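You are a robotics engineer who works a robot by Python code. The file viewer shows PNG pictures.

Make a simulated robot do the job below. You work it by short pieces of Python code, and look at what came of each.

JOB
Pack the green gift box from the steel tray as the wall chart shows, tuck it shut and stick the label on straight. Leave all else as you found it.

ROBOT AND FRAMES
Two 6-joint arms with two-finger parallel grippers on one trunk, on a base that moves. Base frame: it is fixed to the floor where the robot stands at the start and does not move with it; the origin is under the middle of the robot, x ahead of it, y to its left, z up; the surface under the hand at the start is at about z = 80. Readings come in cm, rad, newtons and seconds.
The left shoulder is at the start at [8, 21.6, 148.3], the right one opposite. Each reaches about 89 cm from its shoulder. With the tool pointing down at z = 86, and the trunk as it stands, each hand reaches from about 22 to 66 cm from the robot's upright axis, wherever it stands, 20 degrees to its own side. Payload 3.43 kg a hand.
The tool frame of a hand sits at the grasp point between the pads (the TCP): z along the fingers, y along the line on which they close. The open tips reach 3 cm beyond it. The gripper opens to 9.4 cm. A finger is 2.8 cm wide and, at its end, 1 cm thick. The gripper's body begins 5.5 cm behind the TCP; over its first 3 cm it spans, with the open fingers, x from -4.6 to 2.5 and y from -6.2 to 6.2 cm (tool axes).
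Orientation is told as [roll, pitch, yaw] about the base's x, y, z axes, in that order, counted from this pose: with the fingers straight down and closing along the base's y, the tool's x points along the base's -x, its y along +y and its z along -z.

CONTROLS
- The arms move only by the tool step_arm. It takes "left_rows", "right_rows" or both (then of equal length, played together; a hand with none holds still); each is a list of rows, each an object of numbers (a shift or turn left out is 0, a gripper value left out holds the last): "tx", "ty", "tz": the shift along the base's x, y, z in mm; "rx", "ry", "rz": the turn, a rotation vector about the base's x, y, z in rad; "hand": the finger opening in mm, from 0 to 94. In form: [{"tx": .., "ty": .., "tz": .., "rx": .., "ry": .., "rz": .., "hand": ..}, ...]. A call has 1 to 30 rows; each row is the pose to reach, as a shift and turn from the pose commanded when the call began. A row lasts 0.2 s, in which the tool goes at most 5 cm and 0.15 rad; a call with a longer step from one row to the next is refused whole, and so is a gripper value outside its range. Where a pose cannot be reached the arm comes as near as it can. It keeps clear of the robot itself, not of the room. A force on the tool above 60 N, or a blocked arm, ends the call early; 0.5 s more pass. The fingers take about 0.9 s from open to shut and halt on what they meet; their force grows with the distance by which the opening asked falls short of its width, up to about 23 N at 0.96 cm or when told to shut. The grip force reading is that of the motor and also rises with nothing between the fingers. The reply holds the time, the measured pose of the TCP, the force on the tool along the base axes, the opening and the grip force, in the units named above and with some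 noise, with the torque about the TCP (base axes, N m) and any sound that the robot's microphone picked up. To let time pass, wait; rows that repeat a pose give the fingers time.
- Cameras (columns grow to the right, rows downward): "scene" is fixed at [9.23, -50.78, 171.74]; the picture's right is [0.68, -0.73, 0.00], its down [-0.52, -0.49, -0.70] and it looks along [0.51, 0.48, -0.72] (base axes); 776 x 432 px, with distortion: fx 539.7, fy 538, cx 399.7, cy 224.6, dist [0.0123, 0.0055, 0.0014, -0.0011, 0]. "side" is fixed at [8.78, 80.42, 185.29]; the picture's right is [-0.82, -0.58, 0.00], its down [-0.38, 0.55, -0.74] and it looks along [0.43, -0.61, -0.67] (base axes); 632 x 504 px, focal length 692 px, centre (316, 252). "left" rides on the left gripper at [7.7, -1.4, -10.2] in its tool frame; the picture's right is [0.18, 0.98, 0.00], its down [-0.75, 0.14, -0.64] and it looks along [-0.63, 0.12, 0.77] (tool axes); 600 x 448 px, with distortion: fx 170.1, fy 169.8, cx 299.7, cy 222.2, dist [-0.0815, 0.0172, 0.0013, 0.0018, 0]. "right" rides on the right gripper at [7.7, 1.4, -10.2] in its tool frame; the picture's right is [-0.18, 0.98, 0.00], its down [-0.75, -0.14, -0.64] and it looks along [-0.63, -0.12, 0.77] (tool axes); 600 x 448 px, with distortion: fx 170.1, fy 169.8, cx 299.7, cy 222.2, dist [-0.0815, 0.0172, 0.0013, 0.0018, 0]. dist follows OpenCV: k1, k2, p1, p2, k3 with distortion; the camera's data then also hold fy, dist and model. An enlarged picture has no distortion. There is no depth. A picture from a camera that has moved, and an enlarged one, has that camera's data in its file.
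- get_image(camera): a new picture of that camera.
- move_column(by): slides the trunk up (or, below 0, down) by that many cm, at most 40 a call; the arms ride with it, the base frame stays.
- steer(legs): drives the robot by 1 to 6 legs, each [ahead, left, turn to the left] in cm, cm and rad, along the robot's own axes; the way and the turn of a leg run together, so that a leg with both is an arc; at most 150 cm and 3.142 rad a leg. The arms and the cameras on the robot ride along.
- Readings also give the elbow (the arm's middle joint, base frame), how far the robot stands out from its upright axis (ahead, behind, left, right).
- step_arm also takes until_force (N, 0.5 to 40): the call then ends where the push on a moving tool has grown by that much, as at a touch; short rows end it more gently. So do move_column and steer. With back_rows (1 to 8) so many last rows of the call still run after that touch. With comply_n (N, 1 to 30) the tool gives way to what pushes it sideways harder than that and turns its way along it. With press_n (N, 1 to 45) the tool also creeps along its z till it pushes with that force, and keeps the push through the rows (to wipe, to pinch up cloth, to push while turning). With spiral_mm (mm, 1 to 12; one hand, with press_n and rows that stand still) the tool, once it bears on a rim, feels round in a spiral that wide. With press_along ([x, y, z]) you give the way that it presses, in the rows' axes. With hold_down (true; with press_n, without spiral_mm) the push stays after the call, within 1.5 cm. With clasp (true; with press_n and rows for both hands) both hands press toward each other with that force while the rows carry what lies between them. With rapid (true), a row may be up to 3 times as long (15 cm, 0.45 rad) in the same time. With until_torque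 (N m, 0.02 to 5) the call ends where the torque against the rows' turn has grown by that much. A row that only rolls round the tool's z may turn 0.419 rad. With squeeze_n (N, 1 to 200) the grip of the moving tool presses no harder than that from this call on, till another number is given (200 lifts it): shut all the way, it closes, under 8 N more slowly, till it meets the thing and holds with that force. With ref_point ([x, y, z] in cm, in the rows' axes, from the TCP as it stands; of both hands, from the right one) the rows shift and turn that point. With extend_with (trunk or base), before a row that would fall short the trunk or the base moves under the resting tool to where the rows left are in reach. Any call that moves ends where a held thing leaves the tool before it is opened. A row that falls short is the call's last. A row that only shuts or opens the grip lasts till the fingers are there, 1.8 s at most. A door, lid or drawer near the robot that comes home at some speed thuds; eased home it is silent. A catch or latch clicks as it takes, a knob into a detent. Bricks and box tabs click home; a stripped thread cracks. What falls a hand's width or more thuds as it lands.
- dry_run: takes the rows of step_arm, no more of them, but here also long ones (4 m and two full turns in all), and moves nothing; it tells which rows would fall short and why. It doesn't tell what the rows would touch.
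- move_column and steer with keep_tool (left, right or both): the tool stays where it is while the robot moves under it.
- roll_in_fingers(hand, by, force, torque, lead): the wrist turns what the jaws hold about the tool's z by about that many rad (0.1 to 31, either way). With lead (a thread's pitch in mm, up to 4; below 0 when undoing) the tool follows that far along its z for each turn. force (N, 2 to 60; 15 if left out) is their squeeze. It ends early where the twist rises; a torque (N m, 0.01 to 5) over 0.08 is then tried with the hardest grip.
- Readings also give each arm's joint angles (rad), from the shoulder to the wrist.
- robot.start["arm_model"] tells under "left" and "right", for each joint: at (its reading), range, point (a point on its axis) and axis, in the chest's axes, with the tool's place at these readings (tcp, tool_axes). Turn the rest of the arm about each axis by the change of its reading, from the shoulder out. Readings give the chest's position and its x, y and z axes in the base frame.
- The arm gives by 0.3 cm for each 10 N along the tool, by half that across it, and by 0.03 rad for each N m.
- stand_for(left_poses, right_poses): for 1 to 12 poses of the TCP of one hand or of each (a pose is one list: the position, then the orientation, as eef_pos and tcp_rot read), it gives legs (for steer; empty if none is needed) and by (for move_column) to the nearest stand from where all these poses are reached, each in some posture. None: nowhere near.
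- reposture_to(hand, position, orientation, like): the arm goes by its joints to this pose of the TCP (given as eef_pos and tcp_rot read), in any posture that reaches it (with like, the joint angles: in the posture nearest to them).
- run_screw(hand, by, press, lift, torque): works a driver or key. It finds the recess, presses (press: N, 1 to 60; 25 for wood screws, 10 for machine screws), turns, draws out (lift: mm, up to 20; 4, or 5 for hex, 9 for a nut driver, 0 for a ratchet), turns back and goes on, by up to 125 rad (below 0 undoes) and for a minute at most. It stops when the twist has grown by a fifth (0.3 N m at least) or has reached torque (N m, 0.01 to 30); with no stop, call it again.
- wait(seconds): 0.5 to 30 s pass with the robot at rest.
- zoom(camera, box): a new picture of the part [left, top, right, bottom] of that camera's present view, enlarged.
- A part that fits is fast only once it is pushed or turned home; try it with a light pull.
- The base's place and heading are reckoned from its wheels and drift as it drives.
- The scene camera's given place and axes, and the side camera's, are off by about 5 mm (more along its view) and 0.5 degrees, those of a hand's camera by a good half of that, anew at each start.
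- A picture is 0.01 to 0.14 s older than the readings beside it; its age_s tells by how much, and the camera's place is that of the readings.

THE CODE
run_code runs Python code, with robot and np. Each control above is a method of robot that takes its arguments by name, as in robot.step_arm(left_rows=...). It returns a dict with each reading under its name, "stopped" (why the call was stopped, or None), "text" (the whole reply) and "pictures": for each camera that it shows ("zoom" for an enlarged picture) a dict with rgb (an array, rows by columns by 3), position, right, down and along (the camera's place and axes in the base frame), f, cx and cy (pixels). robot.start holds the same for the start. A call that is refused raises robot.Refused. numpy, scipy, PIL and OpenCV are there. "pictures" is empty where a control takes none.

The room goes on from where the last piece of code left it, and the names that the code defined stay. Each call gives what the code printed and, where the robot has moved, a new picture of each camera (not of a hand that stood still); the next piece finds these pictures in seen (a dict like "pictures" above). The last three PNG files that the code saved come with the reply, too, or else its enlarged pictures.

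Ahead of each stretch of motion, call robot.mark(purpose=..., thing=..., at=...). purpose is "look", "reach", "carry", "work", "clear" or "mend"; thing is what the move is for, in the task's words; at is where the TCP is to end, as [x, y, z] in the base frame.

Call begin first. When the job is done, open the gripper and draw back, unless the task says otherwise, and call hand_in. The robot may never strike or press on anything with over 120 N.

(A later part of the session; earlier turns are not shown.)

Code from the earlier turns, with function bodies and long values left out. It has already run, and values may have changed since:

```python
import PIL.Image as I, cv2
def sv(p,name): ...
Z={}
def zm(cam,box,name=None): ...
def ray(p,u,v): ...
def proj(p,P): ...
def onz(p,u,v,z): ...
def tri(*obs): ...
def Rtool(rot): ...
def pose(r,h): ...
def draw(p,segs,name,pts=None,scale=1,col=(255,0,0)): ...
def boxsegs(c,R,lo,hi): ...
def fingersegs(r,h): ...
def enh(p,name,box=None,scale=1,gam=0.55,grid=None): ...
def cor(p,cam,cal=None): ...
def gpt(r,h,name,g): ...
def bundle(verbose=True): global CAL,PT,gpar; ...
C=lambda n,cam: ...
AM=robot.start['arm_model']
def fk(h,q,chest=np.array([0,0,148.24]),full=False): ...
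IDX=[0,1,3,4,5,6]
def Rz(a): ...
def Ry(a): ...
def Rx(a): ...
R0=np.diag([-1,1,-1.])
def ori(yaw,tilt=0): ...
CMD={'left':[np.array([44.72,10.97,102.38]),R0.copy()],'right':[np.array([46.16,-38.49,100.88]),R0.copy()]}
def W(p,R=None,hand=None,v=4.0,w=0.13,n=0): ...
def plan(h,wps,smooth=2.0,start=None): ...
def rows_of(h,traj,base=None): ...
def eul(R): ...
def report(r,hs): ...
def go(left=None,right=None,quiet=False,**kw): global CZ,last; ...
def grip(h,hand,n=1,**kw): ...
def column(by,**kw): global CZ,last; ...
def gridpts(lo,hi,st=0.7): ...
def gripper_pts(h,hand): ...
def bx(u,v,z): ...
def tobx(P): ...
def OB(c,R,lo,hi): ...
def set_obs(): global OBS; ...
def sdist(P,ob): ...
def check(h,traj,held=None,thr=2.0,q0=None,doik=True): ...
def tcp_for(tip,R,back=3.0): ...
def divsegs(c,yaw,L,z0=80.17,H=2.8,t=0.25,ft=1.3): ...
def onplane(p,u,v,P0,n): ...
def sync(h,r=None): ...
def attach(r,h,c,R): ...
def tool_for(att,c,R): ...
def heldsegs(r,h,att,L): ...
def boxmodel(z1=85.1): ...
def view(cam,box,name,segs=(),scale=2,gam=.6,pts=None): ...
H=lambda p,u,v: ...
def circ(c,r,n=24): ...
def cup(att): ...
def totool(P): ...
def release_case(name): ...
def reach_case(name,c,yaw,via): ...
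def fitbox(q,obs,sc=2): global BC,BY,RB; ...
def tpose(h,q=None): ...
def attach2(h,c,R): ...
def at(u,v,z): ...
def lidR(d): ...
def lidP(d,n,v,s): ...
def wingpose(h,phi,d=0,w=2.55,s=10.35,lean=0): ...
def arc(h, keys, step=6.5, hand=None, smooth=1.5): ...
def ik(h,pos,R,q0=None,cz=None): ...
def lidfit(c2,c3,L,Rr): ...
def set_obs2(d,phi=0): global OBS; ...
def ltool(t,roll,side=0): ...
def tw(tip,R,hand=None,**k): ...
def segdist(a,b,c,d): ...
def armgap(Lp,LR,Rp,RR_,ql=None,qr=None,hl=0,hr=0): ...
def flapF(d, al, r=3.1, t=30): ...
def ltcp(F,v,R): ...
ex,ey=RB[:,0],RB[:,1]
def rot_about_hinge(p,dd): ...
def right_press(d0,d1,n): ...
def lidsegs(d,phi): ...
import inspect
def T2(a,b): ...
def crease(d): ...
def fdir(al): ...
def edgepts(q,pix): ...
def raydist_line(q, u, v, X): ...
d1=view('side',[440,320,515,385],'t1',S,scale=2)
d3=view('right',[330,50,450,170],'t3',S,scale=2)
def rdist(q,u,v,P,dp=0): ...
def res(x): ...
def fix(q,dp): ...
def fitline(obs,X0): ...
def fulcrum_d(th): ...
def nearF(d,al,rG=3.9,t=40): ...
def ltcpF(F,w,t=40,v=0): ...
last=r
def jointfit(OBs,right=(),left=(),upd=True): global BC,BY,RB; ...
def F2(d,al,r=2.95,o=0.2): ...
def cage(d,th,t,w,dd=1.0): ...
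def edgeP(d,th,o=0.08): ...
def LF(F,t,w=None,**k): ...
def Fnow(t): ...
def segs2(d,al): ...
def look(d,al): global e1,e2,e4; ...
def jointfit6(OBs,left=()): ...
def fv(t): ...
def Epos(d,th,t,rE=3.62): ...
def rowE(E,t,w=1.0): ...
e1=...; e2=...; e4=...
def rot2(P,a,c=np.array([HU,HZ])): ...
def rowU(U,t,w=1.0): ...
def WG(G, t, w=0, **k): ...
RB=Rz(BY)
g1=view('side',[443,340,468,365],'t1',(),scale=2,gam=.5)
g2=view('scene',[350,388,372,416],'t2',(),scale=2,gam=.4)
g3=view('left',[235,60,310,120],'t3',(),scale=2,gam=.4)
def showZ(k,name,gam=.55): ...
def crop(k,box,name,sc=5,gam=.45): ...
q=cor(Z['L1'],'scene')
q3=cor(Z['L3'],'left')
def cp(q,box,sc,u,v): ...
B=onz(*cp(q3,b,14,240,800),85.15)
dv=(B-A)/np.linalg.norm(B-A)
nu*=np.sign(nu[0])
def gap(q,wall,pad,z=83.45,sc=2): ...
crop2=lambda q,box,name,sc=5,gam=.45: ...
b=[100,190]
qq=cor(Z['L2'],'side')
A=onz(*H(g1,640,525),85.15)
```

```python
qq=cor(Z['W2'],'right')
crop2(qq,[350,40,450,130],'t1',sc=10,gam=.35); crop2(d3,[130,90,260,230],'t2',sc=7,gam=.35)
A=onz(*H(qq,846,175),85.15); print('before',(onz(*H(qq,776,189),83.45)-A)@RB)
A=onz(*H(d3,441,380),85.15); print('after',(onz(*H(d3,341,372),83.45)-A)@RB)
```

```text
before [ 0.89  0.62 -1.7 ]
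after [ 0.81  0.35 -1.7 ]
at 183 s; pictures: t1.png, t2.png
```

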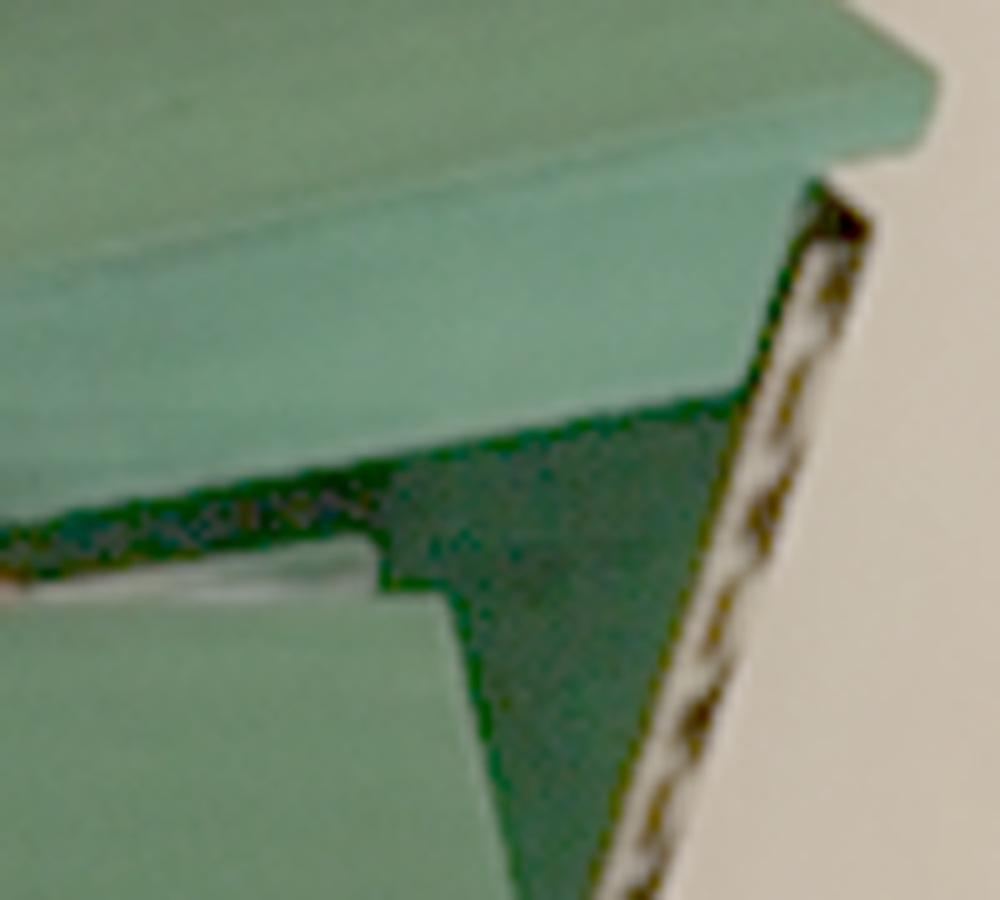

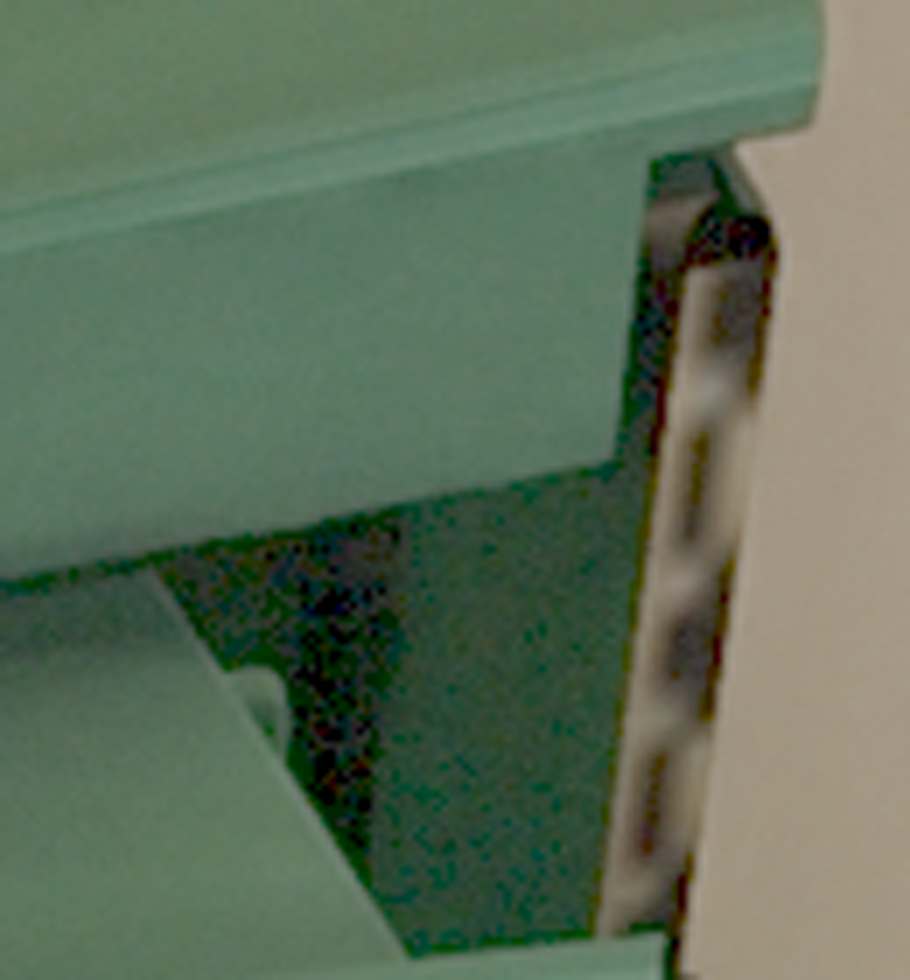

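```python
x=jointfit([(e1,120,471,(1,1,1)),(e1,109,600,(1,1,0)),(g1,568,720,(-1,1,1)),(e1,590,870,(-1,1,0)),(g2,700,683,(-1,-1,1)),(e4,749,810,(-1,-1,0)),(e4,1165,329,(1,-1,1)),(e4,1161,428,(1,-1,0)),
(e2,231,40,(-1,1,0)),(e2,361,44,(-1,1,1)),(e2,846,217,(1,1,1))],left=[e2])
g3f=fix(g3,x[6:9])
print('wall outer-left top corner',tobx(tri(H(g1,578,686),H(g3f,483,122))[0]),'inner',tobx(tri(H(g1,538,662),H(g3f,530,135))[0]))
print('flap start L',tobx(tri(H(g1,680,277),H(g3f,787,556))[0]))
print('side wall end top',tobx(tri(H(g1,568,720),H(g3f,475,0))[0]))
print('wall inner',tobx(onz(*H(g1,760,385),85.15)),tobx(onz(*H(g2,330,245),85.15)),tobx(onz(*H(g3f,520,500),85.15)))
print('wall outer',tobx(onz(*H(g1,800,420),85.15)),tobx(onz(*H(g2,300,275),85.15)),tobx(onz(*H(g3f,472,500),85.15)))
print('flap side edge pts',[tobx(onplane(*H(q,u,v),bx(0,s,0),ey)) for q,u,v,s in((g1,680,277,7.35),(g1,645,515,7.35),(g2,551,252,-7.35),(g2,565,430,-7.35),(g3f,787,556,7.35),(g3f,540,483,7.35))])
h1=view('side',[388,318,408,338],'t1',(),scale=2,gam=.5)
h2=view('scene',[404,348,424,368],'t2',(),scale=2,gam=.45)
h3=view('left',[235,150,300,215],'t3',(),scale=2,gam=.45)
```

```text
box [43.01 -9.4  -2.41] right bias [-0.  0.  0.] left bias [ 0.01  0.08 -0.01]
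[0.03 0.04 0.14 0.01 0.14 0.05 0.04 0.13 0.05 0.08 0.07]
wall outer-left top corner [-7.24  8.41 85.01] inner [-6.98  8.41 85.02]
flap start L [-6.88  7.18 87.24]
side wall end top [-7.37  8.79 85.15]
wall inner [-7.06  5.94 85.15] [-7.12 -5.42 85.15] [-7.01  7.05 85.15]
wall outer [-7.37  6.03 85.15] [-7.36 -5.43 85.15] [-7.28  7.02 85.15]
flap side edge pts [array([-6.99,  7.37, 87.41]), array([-7.07,  7.37, 85.36]), array([-7.  , -7.33, 87.55]), array([-7.05, -7.33, 85.59]), array([-9.36,  7.38, 90.86]), array([-9.56,  7.38, 89.78])]
at 183 s; pictures: t1.png, t2.png, t3.png
```

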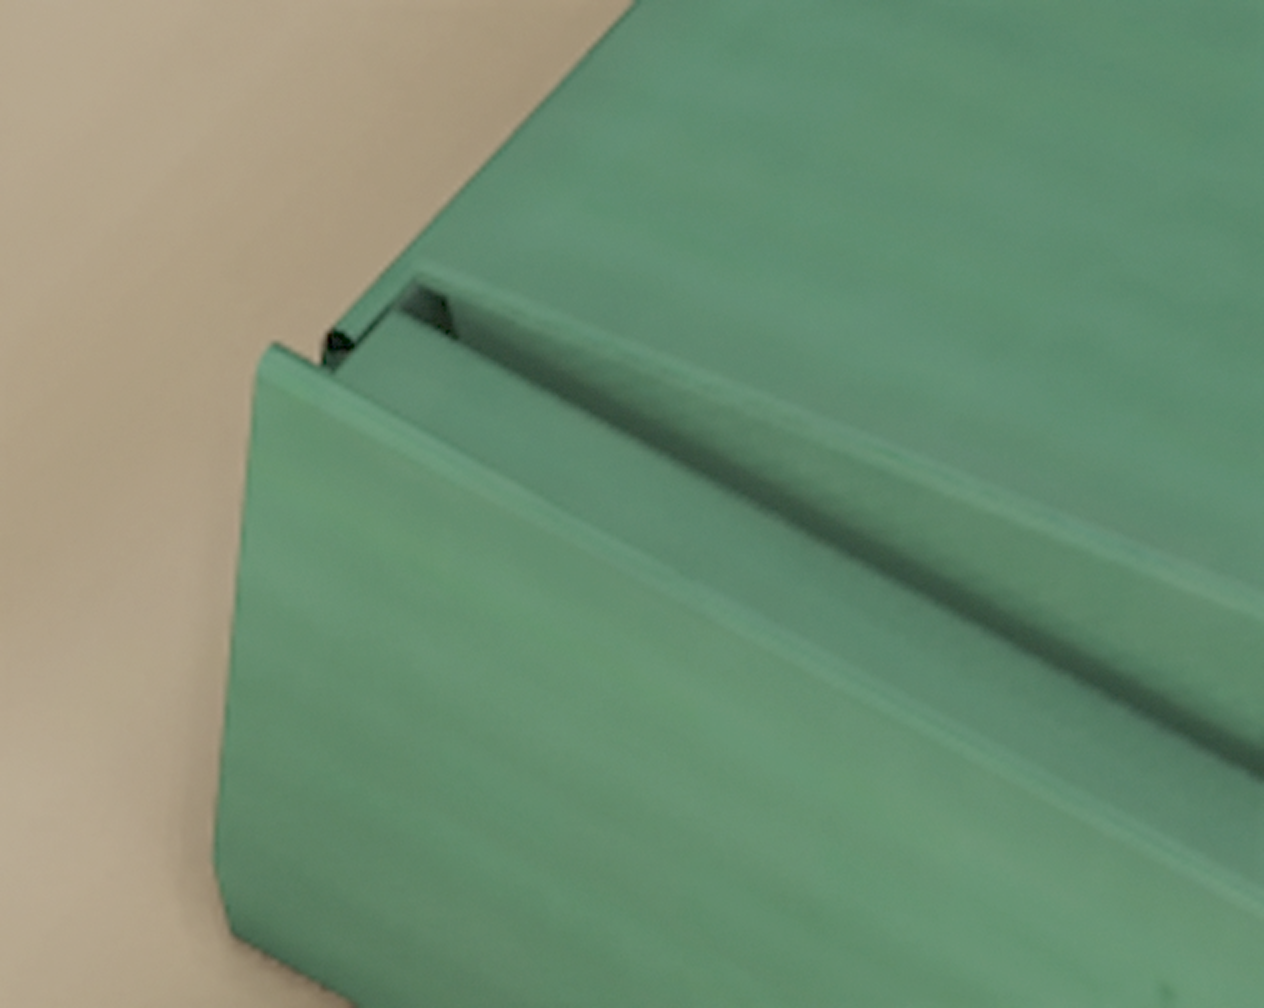

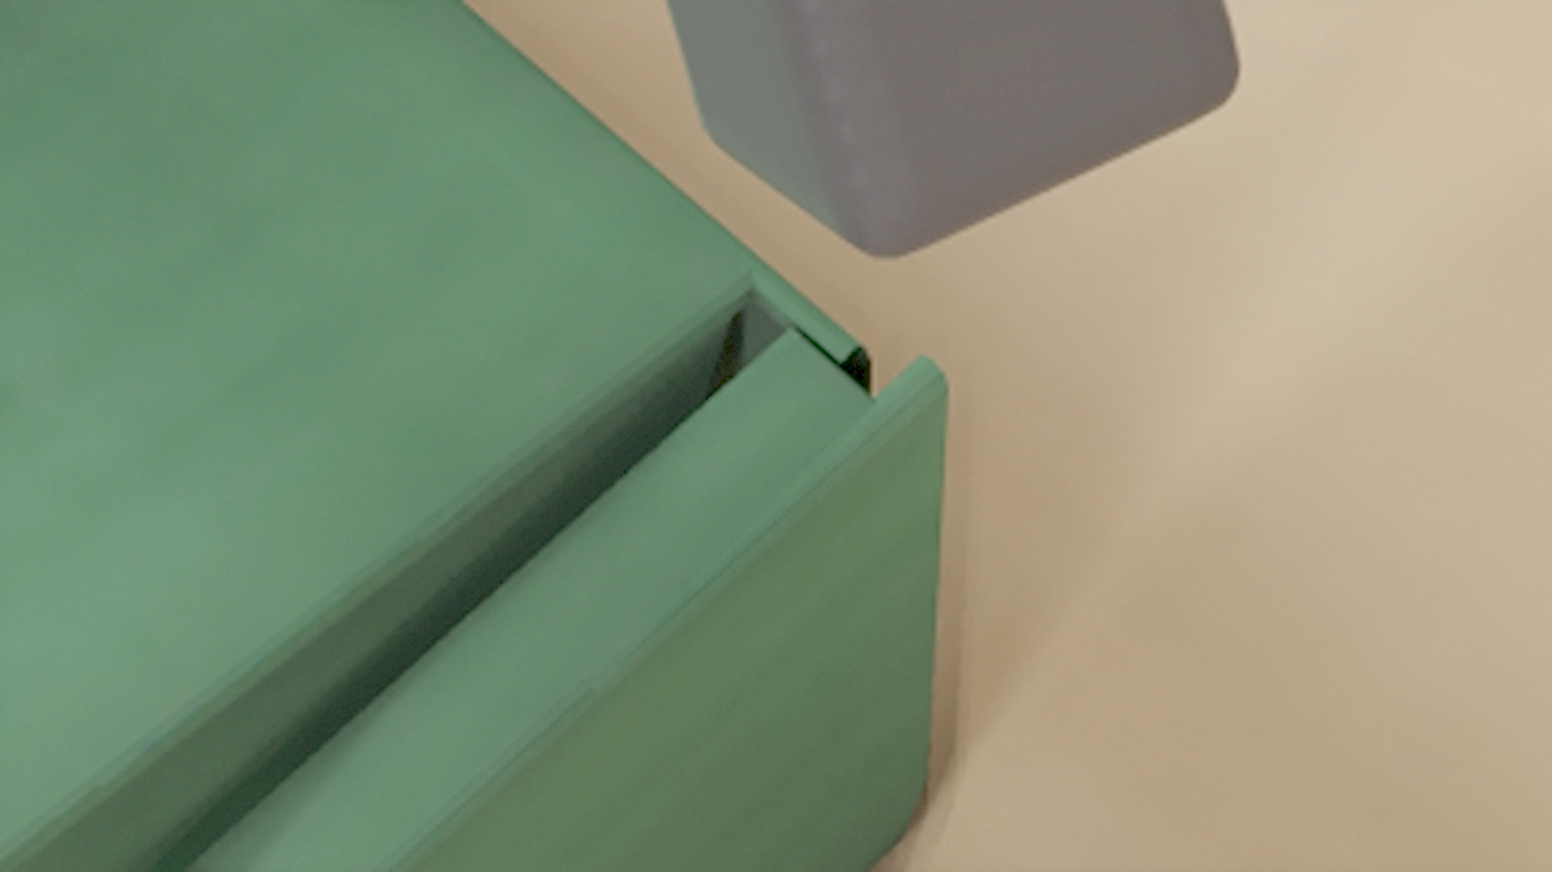

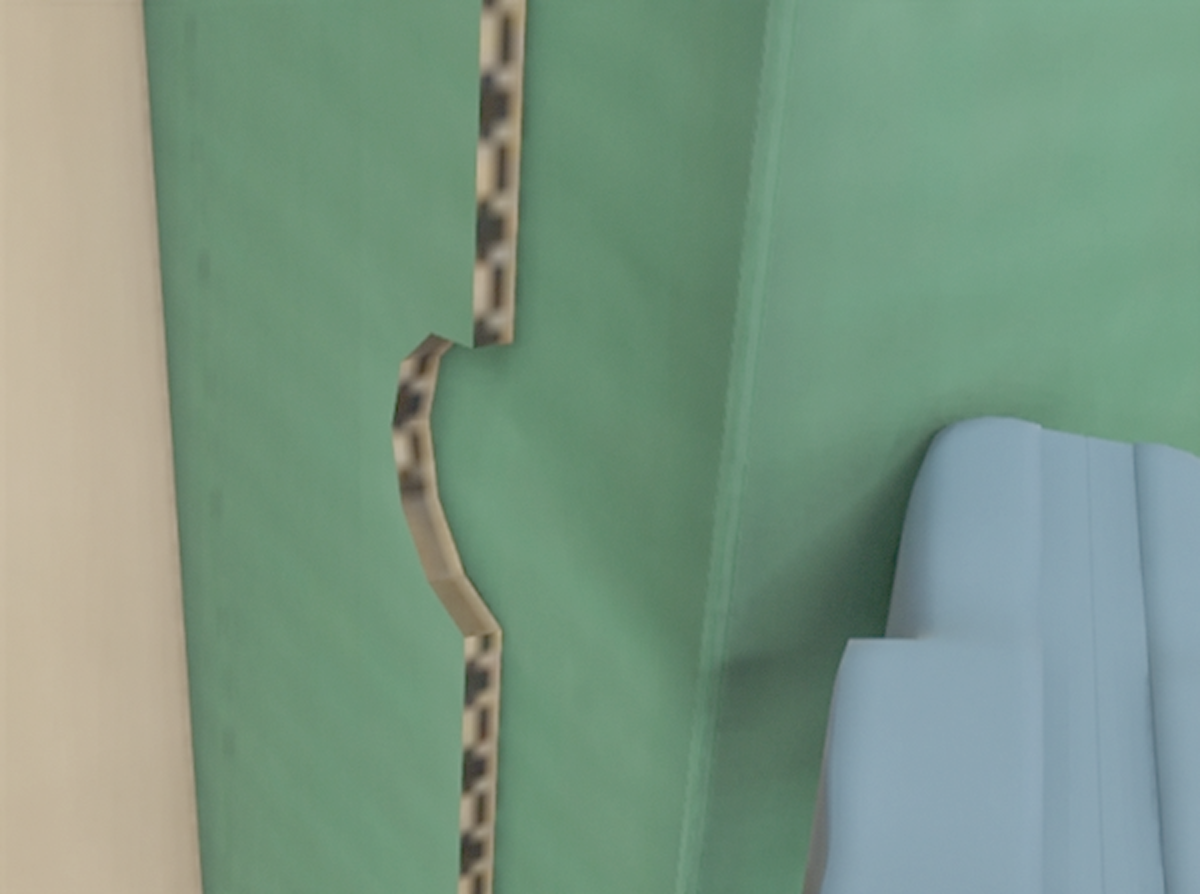

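```python
p,R=pose(last,'left'); Gn=tobx(p+3*R[:,2])[[0,2]]-0.9*fv(38); print(Gn)
TL=plan('left',[WG(rot2(Gn,4.5),38,v=0.14),WG(rot2(Gn,9.0),38,v=0.3),WG(rot2(Gn,10.6),38,v=0.15)],smooth=1)
print(len(TL),rot2(Gn,10.6))
robot.mark(purpose='work',thing='lid of the gift box',at=list(map(float,TL[-1][0])))
r=go(left=TL+[TL[-1]]*2,until_force=20)
p,R=pose(last,'left'); print(r.get('left_mean force'),'G',tobx(p+3*R[:,2])[[0,2]]-0.9*fv(38)); print(r['text'][-300:])
look(90,180)
```

```text
[-5.14 87.37]
14 [-5.38 85.08]
left pos [36.56 -8.99 90.38] rpy [ 38.56   0.   -92.59] err [0. 0. 0.] [0. 0. 0.] open 0.03 grip 3.4 F [0.4, -0.5, 5.6] q [-0.85  0.15  0.    1.26 -0.57 -0.99 -0.55]
t 185.3 chest [-10.48, 0.16, 150.27] stopped stopped in row 10 (left hand): the force on the tool changed by as much as was asked; the commanded pose now lies on the row's line, as far along as the tool got []
None G [-5.31 87.48]
6, 31.4, 30.5]
chest position: [-10.48, 0.16, 150.27]
chest axes: [[1.0, 0.0003, 0.0006], [-0.0003, 1.0, -0.0001], [-0.0006, 0.0001, 1.0]]
stopped in row 10 (left hand): the force on the tool changed by as much as was asked; the commanded pose now lies on the row's line, as far along as the tool got
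at 185 s; pictures: scene, side, t1.png, t2.png, t4.png
```

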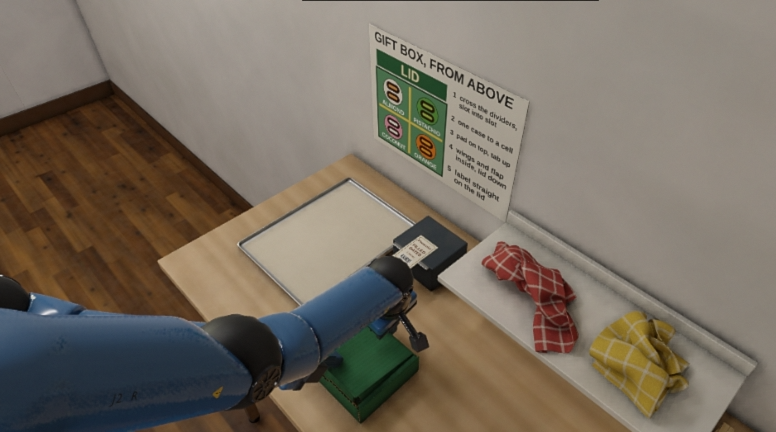

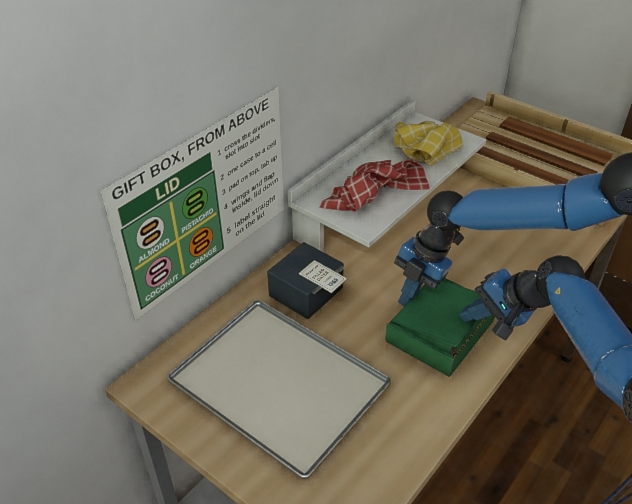

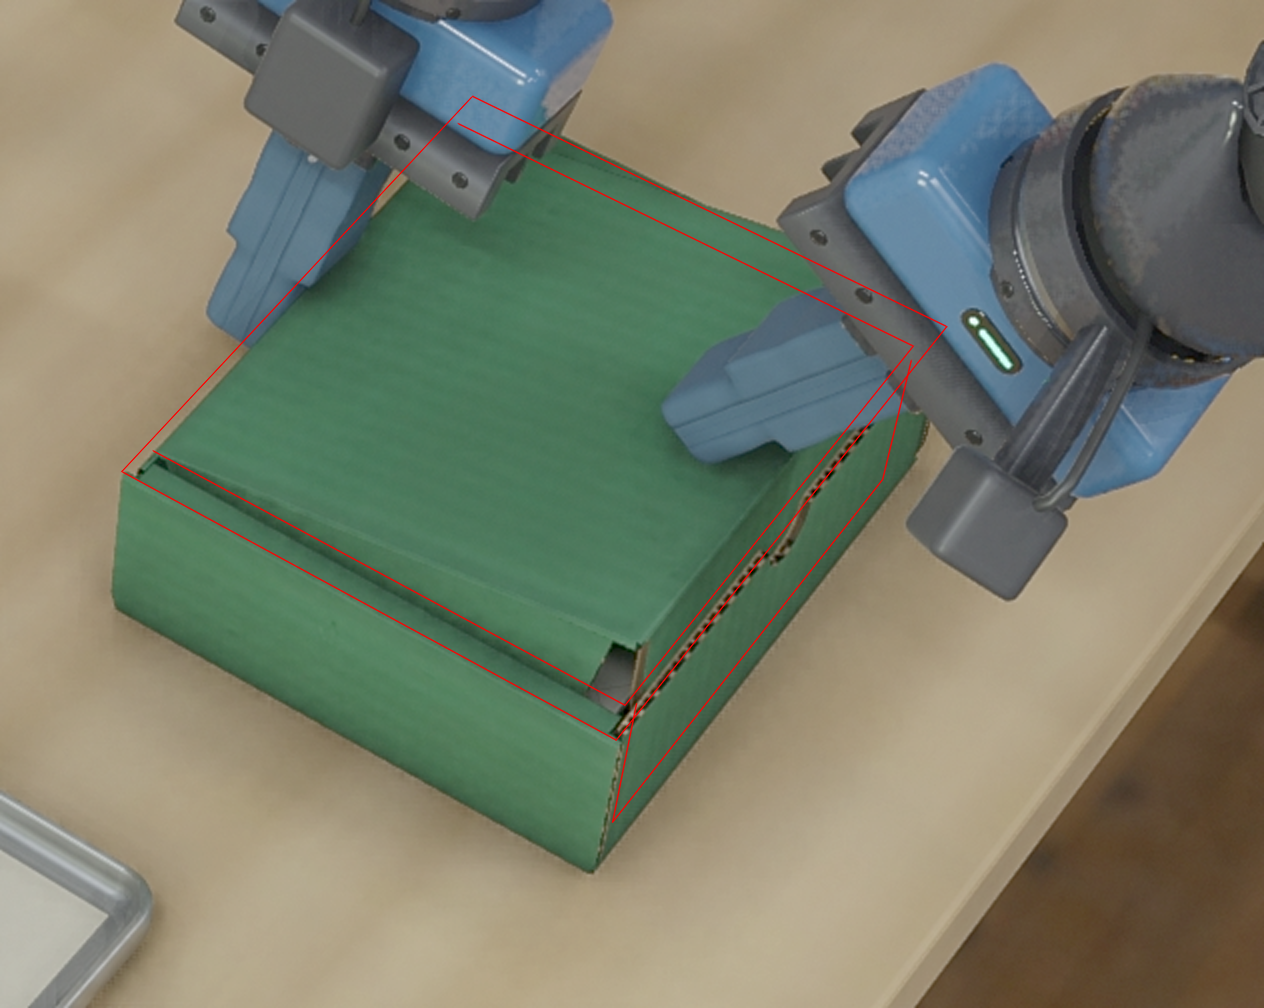

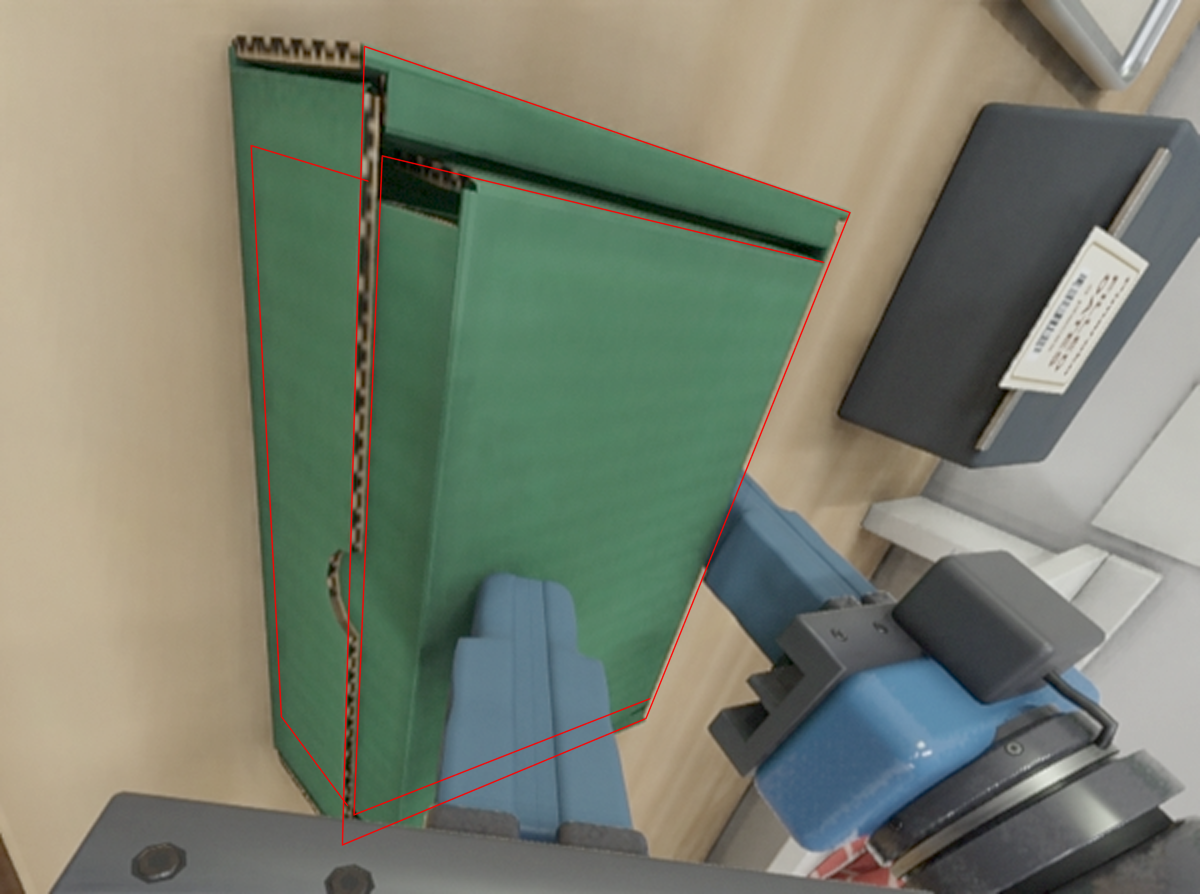

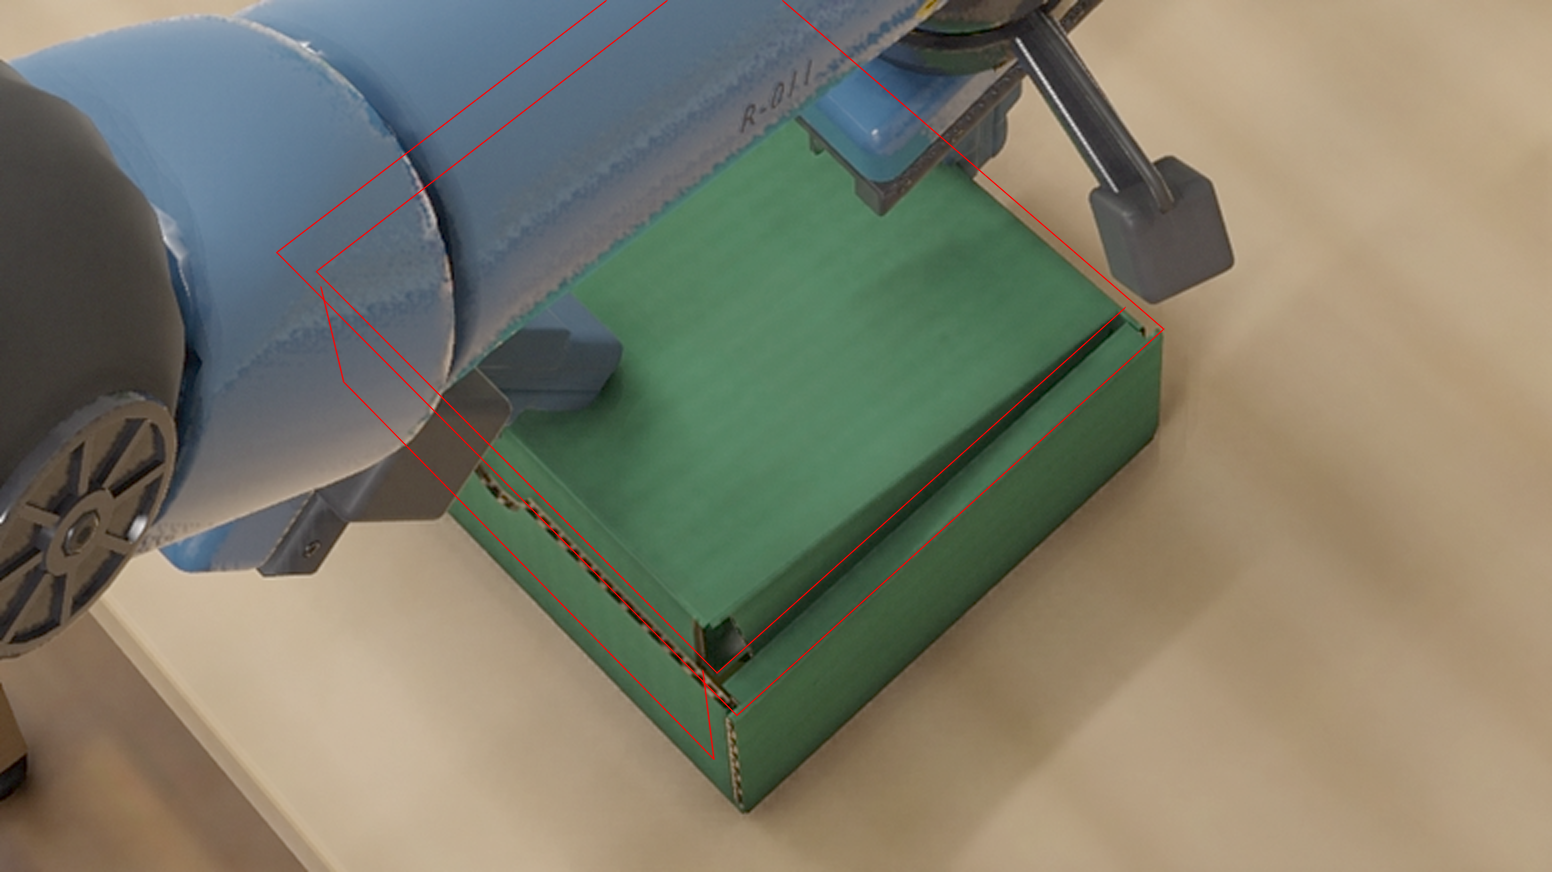

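```python
BC=np.array([42.95,-9.39,80.]); BY=-2.42; RB=Rz(BY); set_obs()
qr=np.array(last['right_joint angles']); ql=np.array(last['left_joint angles'])
print(tobx(pose(last,'right')[0]+3*pose(last,'right')[1][:,2]), tobx(CMD['right'][0]+3*CMD['right'][1][:,2]))
for t in(10,13,16):
    R=RB@Ry(-t)@Rx(12)@Rz(90)@R0
    a=ik('right',tcp_for(bx(12.9,0.35,83.5),R),R,qr); pe=tcp_for(bx(4.5,0.35,83.5),R)
    print(t,a[0],round(a[1],2))
    for G in([-12.5,88.5],[-13,86],[-9.3,87.6]):
        w=WG(G,38); g=armgap(w['p'],w['R'],pe,R,ql,qr); print('   ',G,g['hands'],g['Lhand_Rfore'],g['fore'])
def pl(p,R): return [float(v) for v in p]+[float(v) for v in eul(R)]
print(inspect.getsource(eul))
for t in(76,65):
  Rr=Rz(-3.6)@Ry(-t)@Rz(90)@R0; Rl=Rz(-3.6)@Ry(-t)@Rz(-90)@R0
  for nm,R in(('right',Rr),('left',Rl)):
    P=[pl(tcp_for([64.7,-2.4,87.3],R),R),pl(tcp_for([37.0,-9.2,86.7],R),R)]
    print(t,nm,robot.stand_for(**{nm+'_poses':P})['text'])
```

```text
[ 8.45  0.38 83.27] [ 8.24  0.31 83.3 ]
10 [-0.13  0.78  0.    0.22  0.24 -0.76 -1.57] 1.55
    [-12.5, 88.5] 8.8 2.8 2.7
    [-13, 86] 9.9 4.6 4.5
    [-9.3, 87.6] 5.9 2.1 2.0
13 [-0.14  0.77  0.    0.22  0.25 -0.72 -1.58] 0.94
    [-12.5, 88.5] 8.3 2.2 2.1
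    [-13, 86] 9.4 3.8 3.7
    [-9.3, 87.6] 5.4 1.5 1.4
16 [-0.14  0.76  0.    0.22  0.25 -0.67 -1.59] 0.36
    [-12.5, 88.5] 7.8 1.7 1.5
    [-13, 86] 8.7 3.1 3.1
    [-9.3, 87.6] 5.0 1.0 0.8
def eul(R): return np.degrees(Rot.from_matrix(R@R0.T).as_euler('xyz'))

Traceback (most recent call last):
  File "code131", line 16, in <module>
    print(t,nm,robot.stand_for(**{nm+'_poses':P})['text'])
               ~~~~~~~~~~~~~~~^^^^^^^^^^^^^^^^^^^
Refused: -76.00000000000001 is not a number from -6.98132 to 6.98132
at 185 s; pictures: none, as the robot has not moved
```

```python
def pl(p,R): return [float(v) for v in p]+[float(v) for v in np.radians(eul(R))]
for t in(76,65):
  Rr=Rz(-3.6)@Ry(-t)@Rz(90)@R0; Rl=Rz(-3.6)@Ry(-t)@Rz(-90)@R0
  for nm,R in(('right',Rr),('left',Rl)):
    P=[pl(tcp_for([64.7,-2.4,87.3],R),R),pl(tcp_for([37.0,-9.2,86.7],R),R)]
    print(t,nm,robot.stand_for(**{nm+'_poses':P})['text'])
Rs=RB@Ry(-12)@Rx(12)@Rz(90)@R0
w1=WG([-8.6,84.4],38); w2=WG([-9.3,87.6],38); w3=WG([-12.5,88.5],38)
print(robot.stand_for(right_poses=[pl(tcp_for(bx(13,0.35,83.5),Rs),Rs),pl(tcp_for(bx(4.5,0.35,83.5),Rs),Rs)],left_poses=[pl(w['p'],w['R']) for w in(w1,w2,w3)])['text'])
for h in('left','right'): print([j['range'] for j in robot.start['arm_model'][h]['joints']] if 'joints' in robot.start['arm_model'][h] else robot.start['arm_model'][h].keys())
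```

```text
76 right legs: []
by: -40.0
76 left legs: [[0.0, -7.5, 0.0]]
by: -30.0
65 right legs: []
by: -30.0
65 left legs: [[0.0, -7.5, 0.0]]
by: -30.0
legs: [[7.5, -15.0, 0.0], [0.0, 0.0, 0.262]]
by: -20.0
dict_keys(['at', 'range', 'point', 'axis', 'slides', 'tcp', 'tool_axes'])
dict_keys(['at', 'range', 'point', 'axis', 'slides', 'tcp', 'tool_axes'])
at 185 s; pictures: scene, side
```

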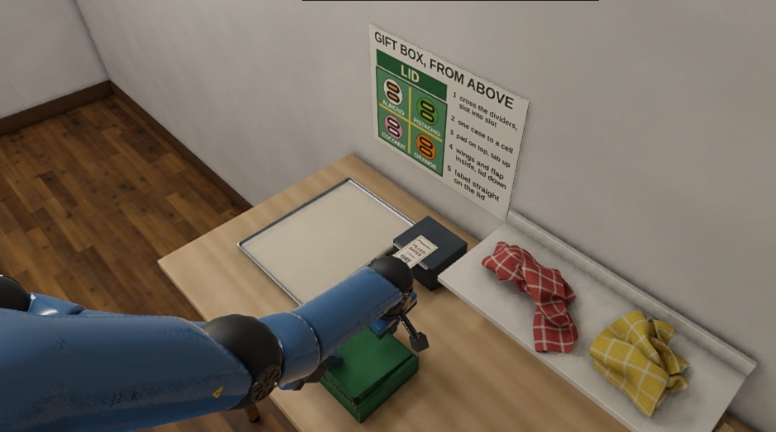

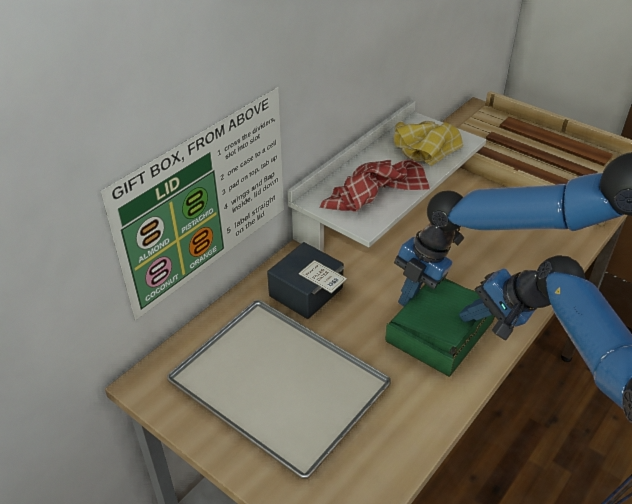

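```python
print(np.array(AM['right']['range']).T)
def bodygap(h,q,cz):
    ch=np.array(last['chest position'],float); ch[2]=cz; P=fk(h,q,ch,True)[2]; t=np.linspace(0,1,30)[:,None]; X=P[3]+(P[5]-P[3])*t
    return round(np.linalg.norm(X[:,:2]-ch[:2],axis=1).min(),1),P[3].round(0)
def RL(t,yaw=-3.6,roll=90): return Rz(yaw)@Ry(-t)@Rz(roll)@R0
for cz in(144,138,130,122):
    print('cz',cz); q=qr.copy()
    Rs=RB@Ry(-12)@Rx(12)@Rz(90)@R0
    path=[('runup',bx(13,0.35,83.5),Rs),('tapend',bx(4.5,0.35,83.5),Rs),('press',bx(-9,0,86),RL(15,-2.4))]+[('to%d'%t,np.array([34+30*(t-15)/61,-9.3+6.9*(t-15)/61,90]),RL(t)) for t in(25,35,45,55,65)]+[('pick',[64.7,-2.4,87.3],RL(76)),('mid',[50,-6,92],RL(76)),('place',[37,-9.2,86.7],RL(76,-2.4))]
    for nm,tip,R in path:
        q,e=ik('right',tcp_for(tip,R),R,q,cz); print('  ',nm,q[IDX].round(2),round(e,2),*bodygap('right',q,cz))
```

```text
[[-1.87 -1.15  0.    0.03 -2.86 -2.01 -3.  ]
 [ 1.87  2.16  0.    2.57  2.86  2.01  3.  ]]
cz 144
   runup [-0.13  0.61  0.75  0.19 -1.12 -1.48] 0.0 36.5 [ 21. -18. 116.]
   tapend [-0.16  0.29  1.26  0.17 -1.31 -1.41] 0.0 29.0 [ 11. -19. 110.]
   press [-0.39 -0.08  1.8  -0.11 -1.48 -1.14] 0.0 23.0 [ -2. -21. 108.]
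   to25 [-0.41 -0.03  1.83 -0.2  -1.41 -1.1 ] 0.0 23.0 [ -0. -20. 108.]
   to35 [-0.43  0.02  1.71 -0.3  -1.19 -1.04] 0.0 23.0 [  1. -20. 108.]
   to45 [-0.44  0.08  1.56 -0.43 -0.97 -0.94] 0.0 23.3 [  3. -19. 108.]
   to55 [-0.45  0.16  1.36 -0.64 -0.73 -0.75] 0.0 24.0 [  6. -17. 109.]
   to65 [-0.45  0.29  1.06 -1.07 -0.53 -0.33] 0.0 25.8 [ 10. -15. 110.]
   pick [-0.42  0.67  0.22 -2.22 -0.56  0.88] 1.94 33.1 [ 21. -11. 118.]
   mid [-0.58  0.58  0.03 -2.28 -1.14  1.1 ] 8.02 28.7 [ 17.  -9. 116.]
   place [-0.74  0.35  0.03 -2.25 -1.38  1.27] 8.86 22.4 [  9. -11. 111.]
cz 138
   runup [-0.13  0.55  1.04  0.17 -1.35 -1.44] 0.0 35.2 [ 19. -18. 109.]
   tapend [-0.16  0.28  1.46  0.16 -1.49 -1.38] 0.0 28.9 [ 11. -19. 104.]
   press [-0.39 -0.05  1.96 -0.11 -1.67 -1.16] 0.0 23.0 [ -1. -21. 102.]
   to25 [-0.41  0.01  1.98 -0.2  -1.6  -1.14] 0.0 23.1 [  1. -20. 102.]
   to35 [-0.43  0.04  1.88 -0.28 -1.37 -1.1 ] 0.0 23.1 [  2. -19. 102.]
   to45 [-0.44  0.08  1.74 -0.39 -1.14 -1.03] 0.0 23.4 [  4. -18. 102.]
   to55 [-0.45  0.15  1.56 -0.54 -0.89 -0.9 ] 0.0 23.9 [  6. -17. 103.]
   to65 [-0.45  0.25  1.32 -0.81 -0.65 -0.64] 0.0 25.1 [  9. -16. 104.]
   pick [-0.43  0.5   0.69 -1.76 -0.49  0.34] 0.0 29.7 [ 16. -13. 108.]
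   mid [-0.52 -0.03  1.6  -1.15 -0.62 -0.34] 0.0 22.7 [ -0. -20. 102.]
   place [-0.67 -0.35  1.71 -1.44 -0.69  0.04] 0.0 21.9 [-10. -27. 103.]
cz 130
   runup [-0.13  0.56  1.28  0.17 -1.59 -1.39] 0.0 35.4 [ 20. -18. 101.]
   tapend [-0.16  0.32  1.66  0.16 -1.73 -1.34] 0.0 29.7 [ 12. -19.  97.]
   press [-0.39  0.02  2.14 -0.12 -1.93 -1.19] 0.0 23.3 [  2. -20.  94.]
   to25 [-0.41  0.1   2.15 -0.2  -1.85 -1.19] 0.0 23.7 [  4. -18.  94.]
   to35 [-0.43  0.12  2.05 -0.28 -1.61 -1.17] 0.0 23.7 [  5. -18.  94.]
   to45 [-0.44  0.14  1.93 -0.36 -1.37 -1.12] 0.0 23.8 [  5. -18.  95.]
   to55 [-0.45  0.18  1.77 -0.47 -1.11 -1.04] 0.0 24.2 [  7. -17.  95.]
   to65 [-0.45  0.25  1.57 -0.63 -0.84 -0.89] 0.0 25.1 [  9. -16.  96.]
   pick [-0.43  0.39  1.14 -1.15 -0.53 -0.35] 0.0 27.7 [ 13. -14.  98.]
   mid [-0.51 -0.03  1.85 -0.89 -0.75 -0.68] 0.0 22.7 [ -0. -20.  94.]
   place [-0.67 -0.4   2.   -1.18 -0.75 -0.31] 0.0 21.9 [-11. -28.  95.]
cz 122
   runup [-0.13  0.62  1.43  0.18 -1.8  -1.36] 0.0 36.7 [ 21. -18.  95.]
   tapend [-0.16  0.41  1.79  0.18 -1.95 -1.3 ] 0.0 31.6 [ 15. -18.  90.]
   press [-0.4   0.06  2.31 -0.13 -2.01 -1.22] 2.95 23.5 [  3. -19.  86.]
   to25 [-0.42  0.2   2.27 -0.23 -2.01 -1.24] 1.54 24.8 [  7. -17.  87.]
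   to35 [-0.43  0.25  2.17 -0.29 -1.86 -1.24] 0.0 25.3 [  9. -16.  88.]
   to45 [-0.44  0.25  2.07 -0.35 -1.6  -1.21] 0.0 25.2 [  9. -16.  88.]
   to55 [-0.45  0.26  1.93 -0.43 -1.32 -1.15] 0.0 25.3 [  9. -16.  88.]
   to65 [-0.45  0.3   1.75 -0.54 -1.04 -1.05] 0.0 25.9 [ 10. -15.  89.]
   pick [-0.43  0.39  1.4  -0.83 -0.67 -0.73] 0.0 27.6 [ 13. -14.  90.]
   mid [-0.51  0.02  2.04 -0.72 -0.93 -0.93] 0.0 22.7 [  1. -19.  86.]
   place [-0.67 -0.39  2.24 -0.96 -0.88 -0.62] 0.0 21.9 [-11. -28.  87.]
at 185 s; pictures: none, as the robot has not moved
```

```python
def WU(U,t=38,**k): return W(ltcpF(np.array(U)-0.95*fv(t),0,t,0.1),ltool(t,-90),0,**k)
p,R=pose(last,'left'); Un=tobx(p+3*R[:,2])[[0,2]]+0.95*fv(38); print('U now',Un)
CMD['left'][0]=p-[0.05,0,0.2]   # aim lies a little under the loaded pose
TLa=plan('left',[WU(Un+[-0.3,0.9],v=0.7),WU([-7.9,89.4],v=1.4),WU([-7.7,85.95],v=1.2),WU([-7.2,85.9],v=0.4)],smooth=1.5)
TLb=plan('left',[WU([-5.95,85.9],v=0.35),WU([-5.85,86.65],v=0.25),WU([-8.0,86.7],v=0.6)],smooth=1,start=TLa[-1])
RW=Rz(-2.4)@Ry(-12)@Rx(-12)@Rz(-90)@R0; print('wait axis',RW[:,2])
TLc=plan('left',[WU([-8.6,90.0],v=1.8),W([35,0,97],None,0,v=3.5),W([39,14,100],RW,0,v=3.5)],smooth=2,start=TLb[-1])
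for p,R,w in TLa+TLb+TLc[:4]:
    M=tobx(p+3*R[:,2])[[0,2]]; print('G',M-.95*fv(38),'U',M+.95*fv(38))
print(robot.dry_run(left_rows=rows_of('left',(TLa+TLb+TLc)[:30]))['text'],len(TLa+TLb+TLc))
print(ik('left',np.array([39,14,100.]),RW,ql,134), ik('left',tcp_for([42,-9.4,85.2],RW),RW,ql,134))
```

```text
U now [-3.78 88.62]
wait axis [ 0.19 -0.22 -0.96]
G [-5.38 87.48] U [-3.88 88.65]
G [-5.59 88.05] U [-4.09 89.22]
G [-6.46 88.32] U [-4.96 89.49]
G [-7.84 88.28] U [-6.35 89.45]
G [-9.03 88.07] U [-7.53 89.24]
G [-9.34 87.17] U [-7.84 88.34]
G [-9.27 85.97] U [-7.77 87.14]
G [-9.13 85.  ] U [-7.63 86.17]
G [-8.83 84.74] U [-7.34 85.91]
G [-8.7  84.73] U [-7.2 85.9]
G [-8.54 84.73] U [-7.05 85.9 ]
G [-8.22 84.73] U [-6.72 85.9 ]
G [-7.89 84.73] U [-6.4 85.9]
G [-7.57 84.73] U [-6.08 85.9 ]
G [-7.43 84.88] U [-5.93 86.05]
G [-7.4  85.11] U [-5.9  86.28]
G [-7.37 85.34] U [-5.87 86.51]
G [-7.57 85.48] U [-6.07 86.65]
G [-8.12 85.5 ] U [-6.62 86.67]
G [-8.68 85.51] U [-7.18 86.68]
G [-9.24 85.52] U [-7.74 86.69]
G [-9.5  85.53] U [-8.  86.7]
G [-9.57 85.94] U [-8.07 87.11]
G [-9.78 87.07] U [-8.28 88.24]
G [-9.79 88.69] U [-8.29 89.86]
G [-9.28 90.3 ] U [-7.79 91.47]
every row is in reach 34
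(array([-0.08,  0.19,  0.  ,  2.13,  0.24, -2.01, -1.41]), np.float64(1.993151578431867)) (array([-0.58,  0.36,  0.  ,  1.52,  0.08, -1.6 , -1.04]), np.float64(1.8748022204127077e-11))
at 185 s; pictures: scene, side
```

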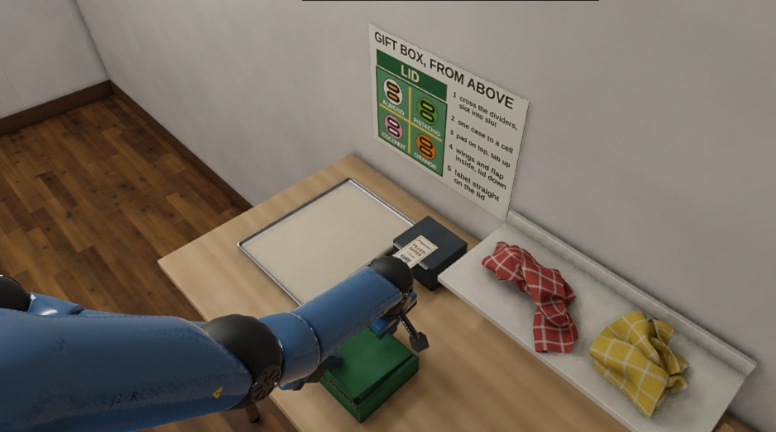

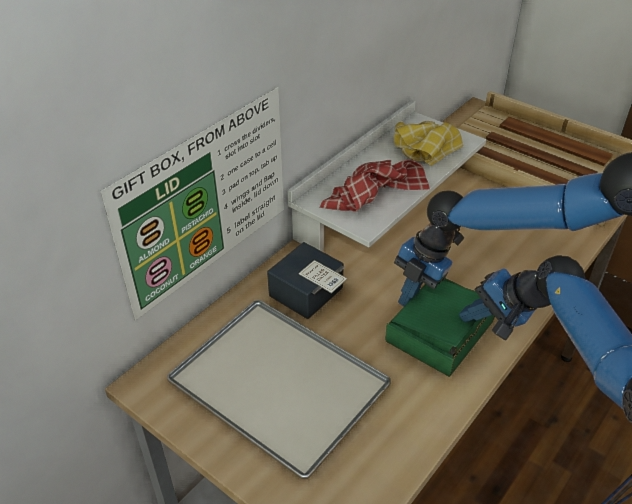

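```python
robot.mark(purpose='mend',thing='lid flap resting on the divider',at=list(map(float,TLb[-1][0])))
r=go(left=TLa)
p,R=pose(last,'left'); CMD['left'][0]=p-[0.12,0.03,0]
r=go(left=TLb)
g1=view('side',[443,340,468,365],'t1',(),scale=2,gam=.5)
g2=view('scene',[350,388,372,416],'t2',(),scale=2,gam=.4)
e1=view('side',[380,260,530,395],'t3',segs2(79.7,178.5),scale=2)
```

```text
left pos [33.22 -8.8  87.57] rpy [ 37.24   0.23 -92.07] err [ 0.05  0.08 -0.11] [0.26 0.75 0.35] open 0.03 grip 3.0 F [0.7, -1.0, 0.0] q [-0.91  0.12  0.    1.22 -0.6  -0.98 -0.45]
t 187.7 chest [-10.32, 0.08, 150.28] stopped None []
left pos [32.55 -8.7  88.26] rpy [ 37.36   0.23 -92.07] err [ 0.18  0.14 -0.22] [0.25 0.63 0.35] open 0.03 grip 2.7 F [-1.0, 0.5, 0.0] q [-0.93  0.09  0.    1.28 -0.59 -1.01 -0.46]
t 190.5 chest [-10.33, 0.1, 150.28] stopped None []
at 190 s; pictures: scene, left, side, t1.png, t2.png, t3.png
```

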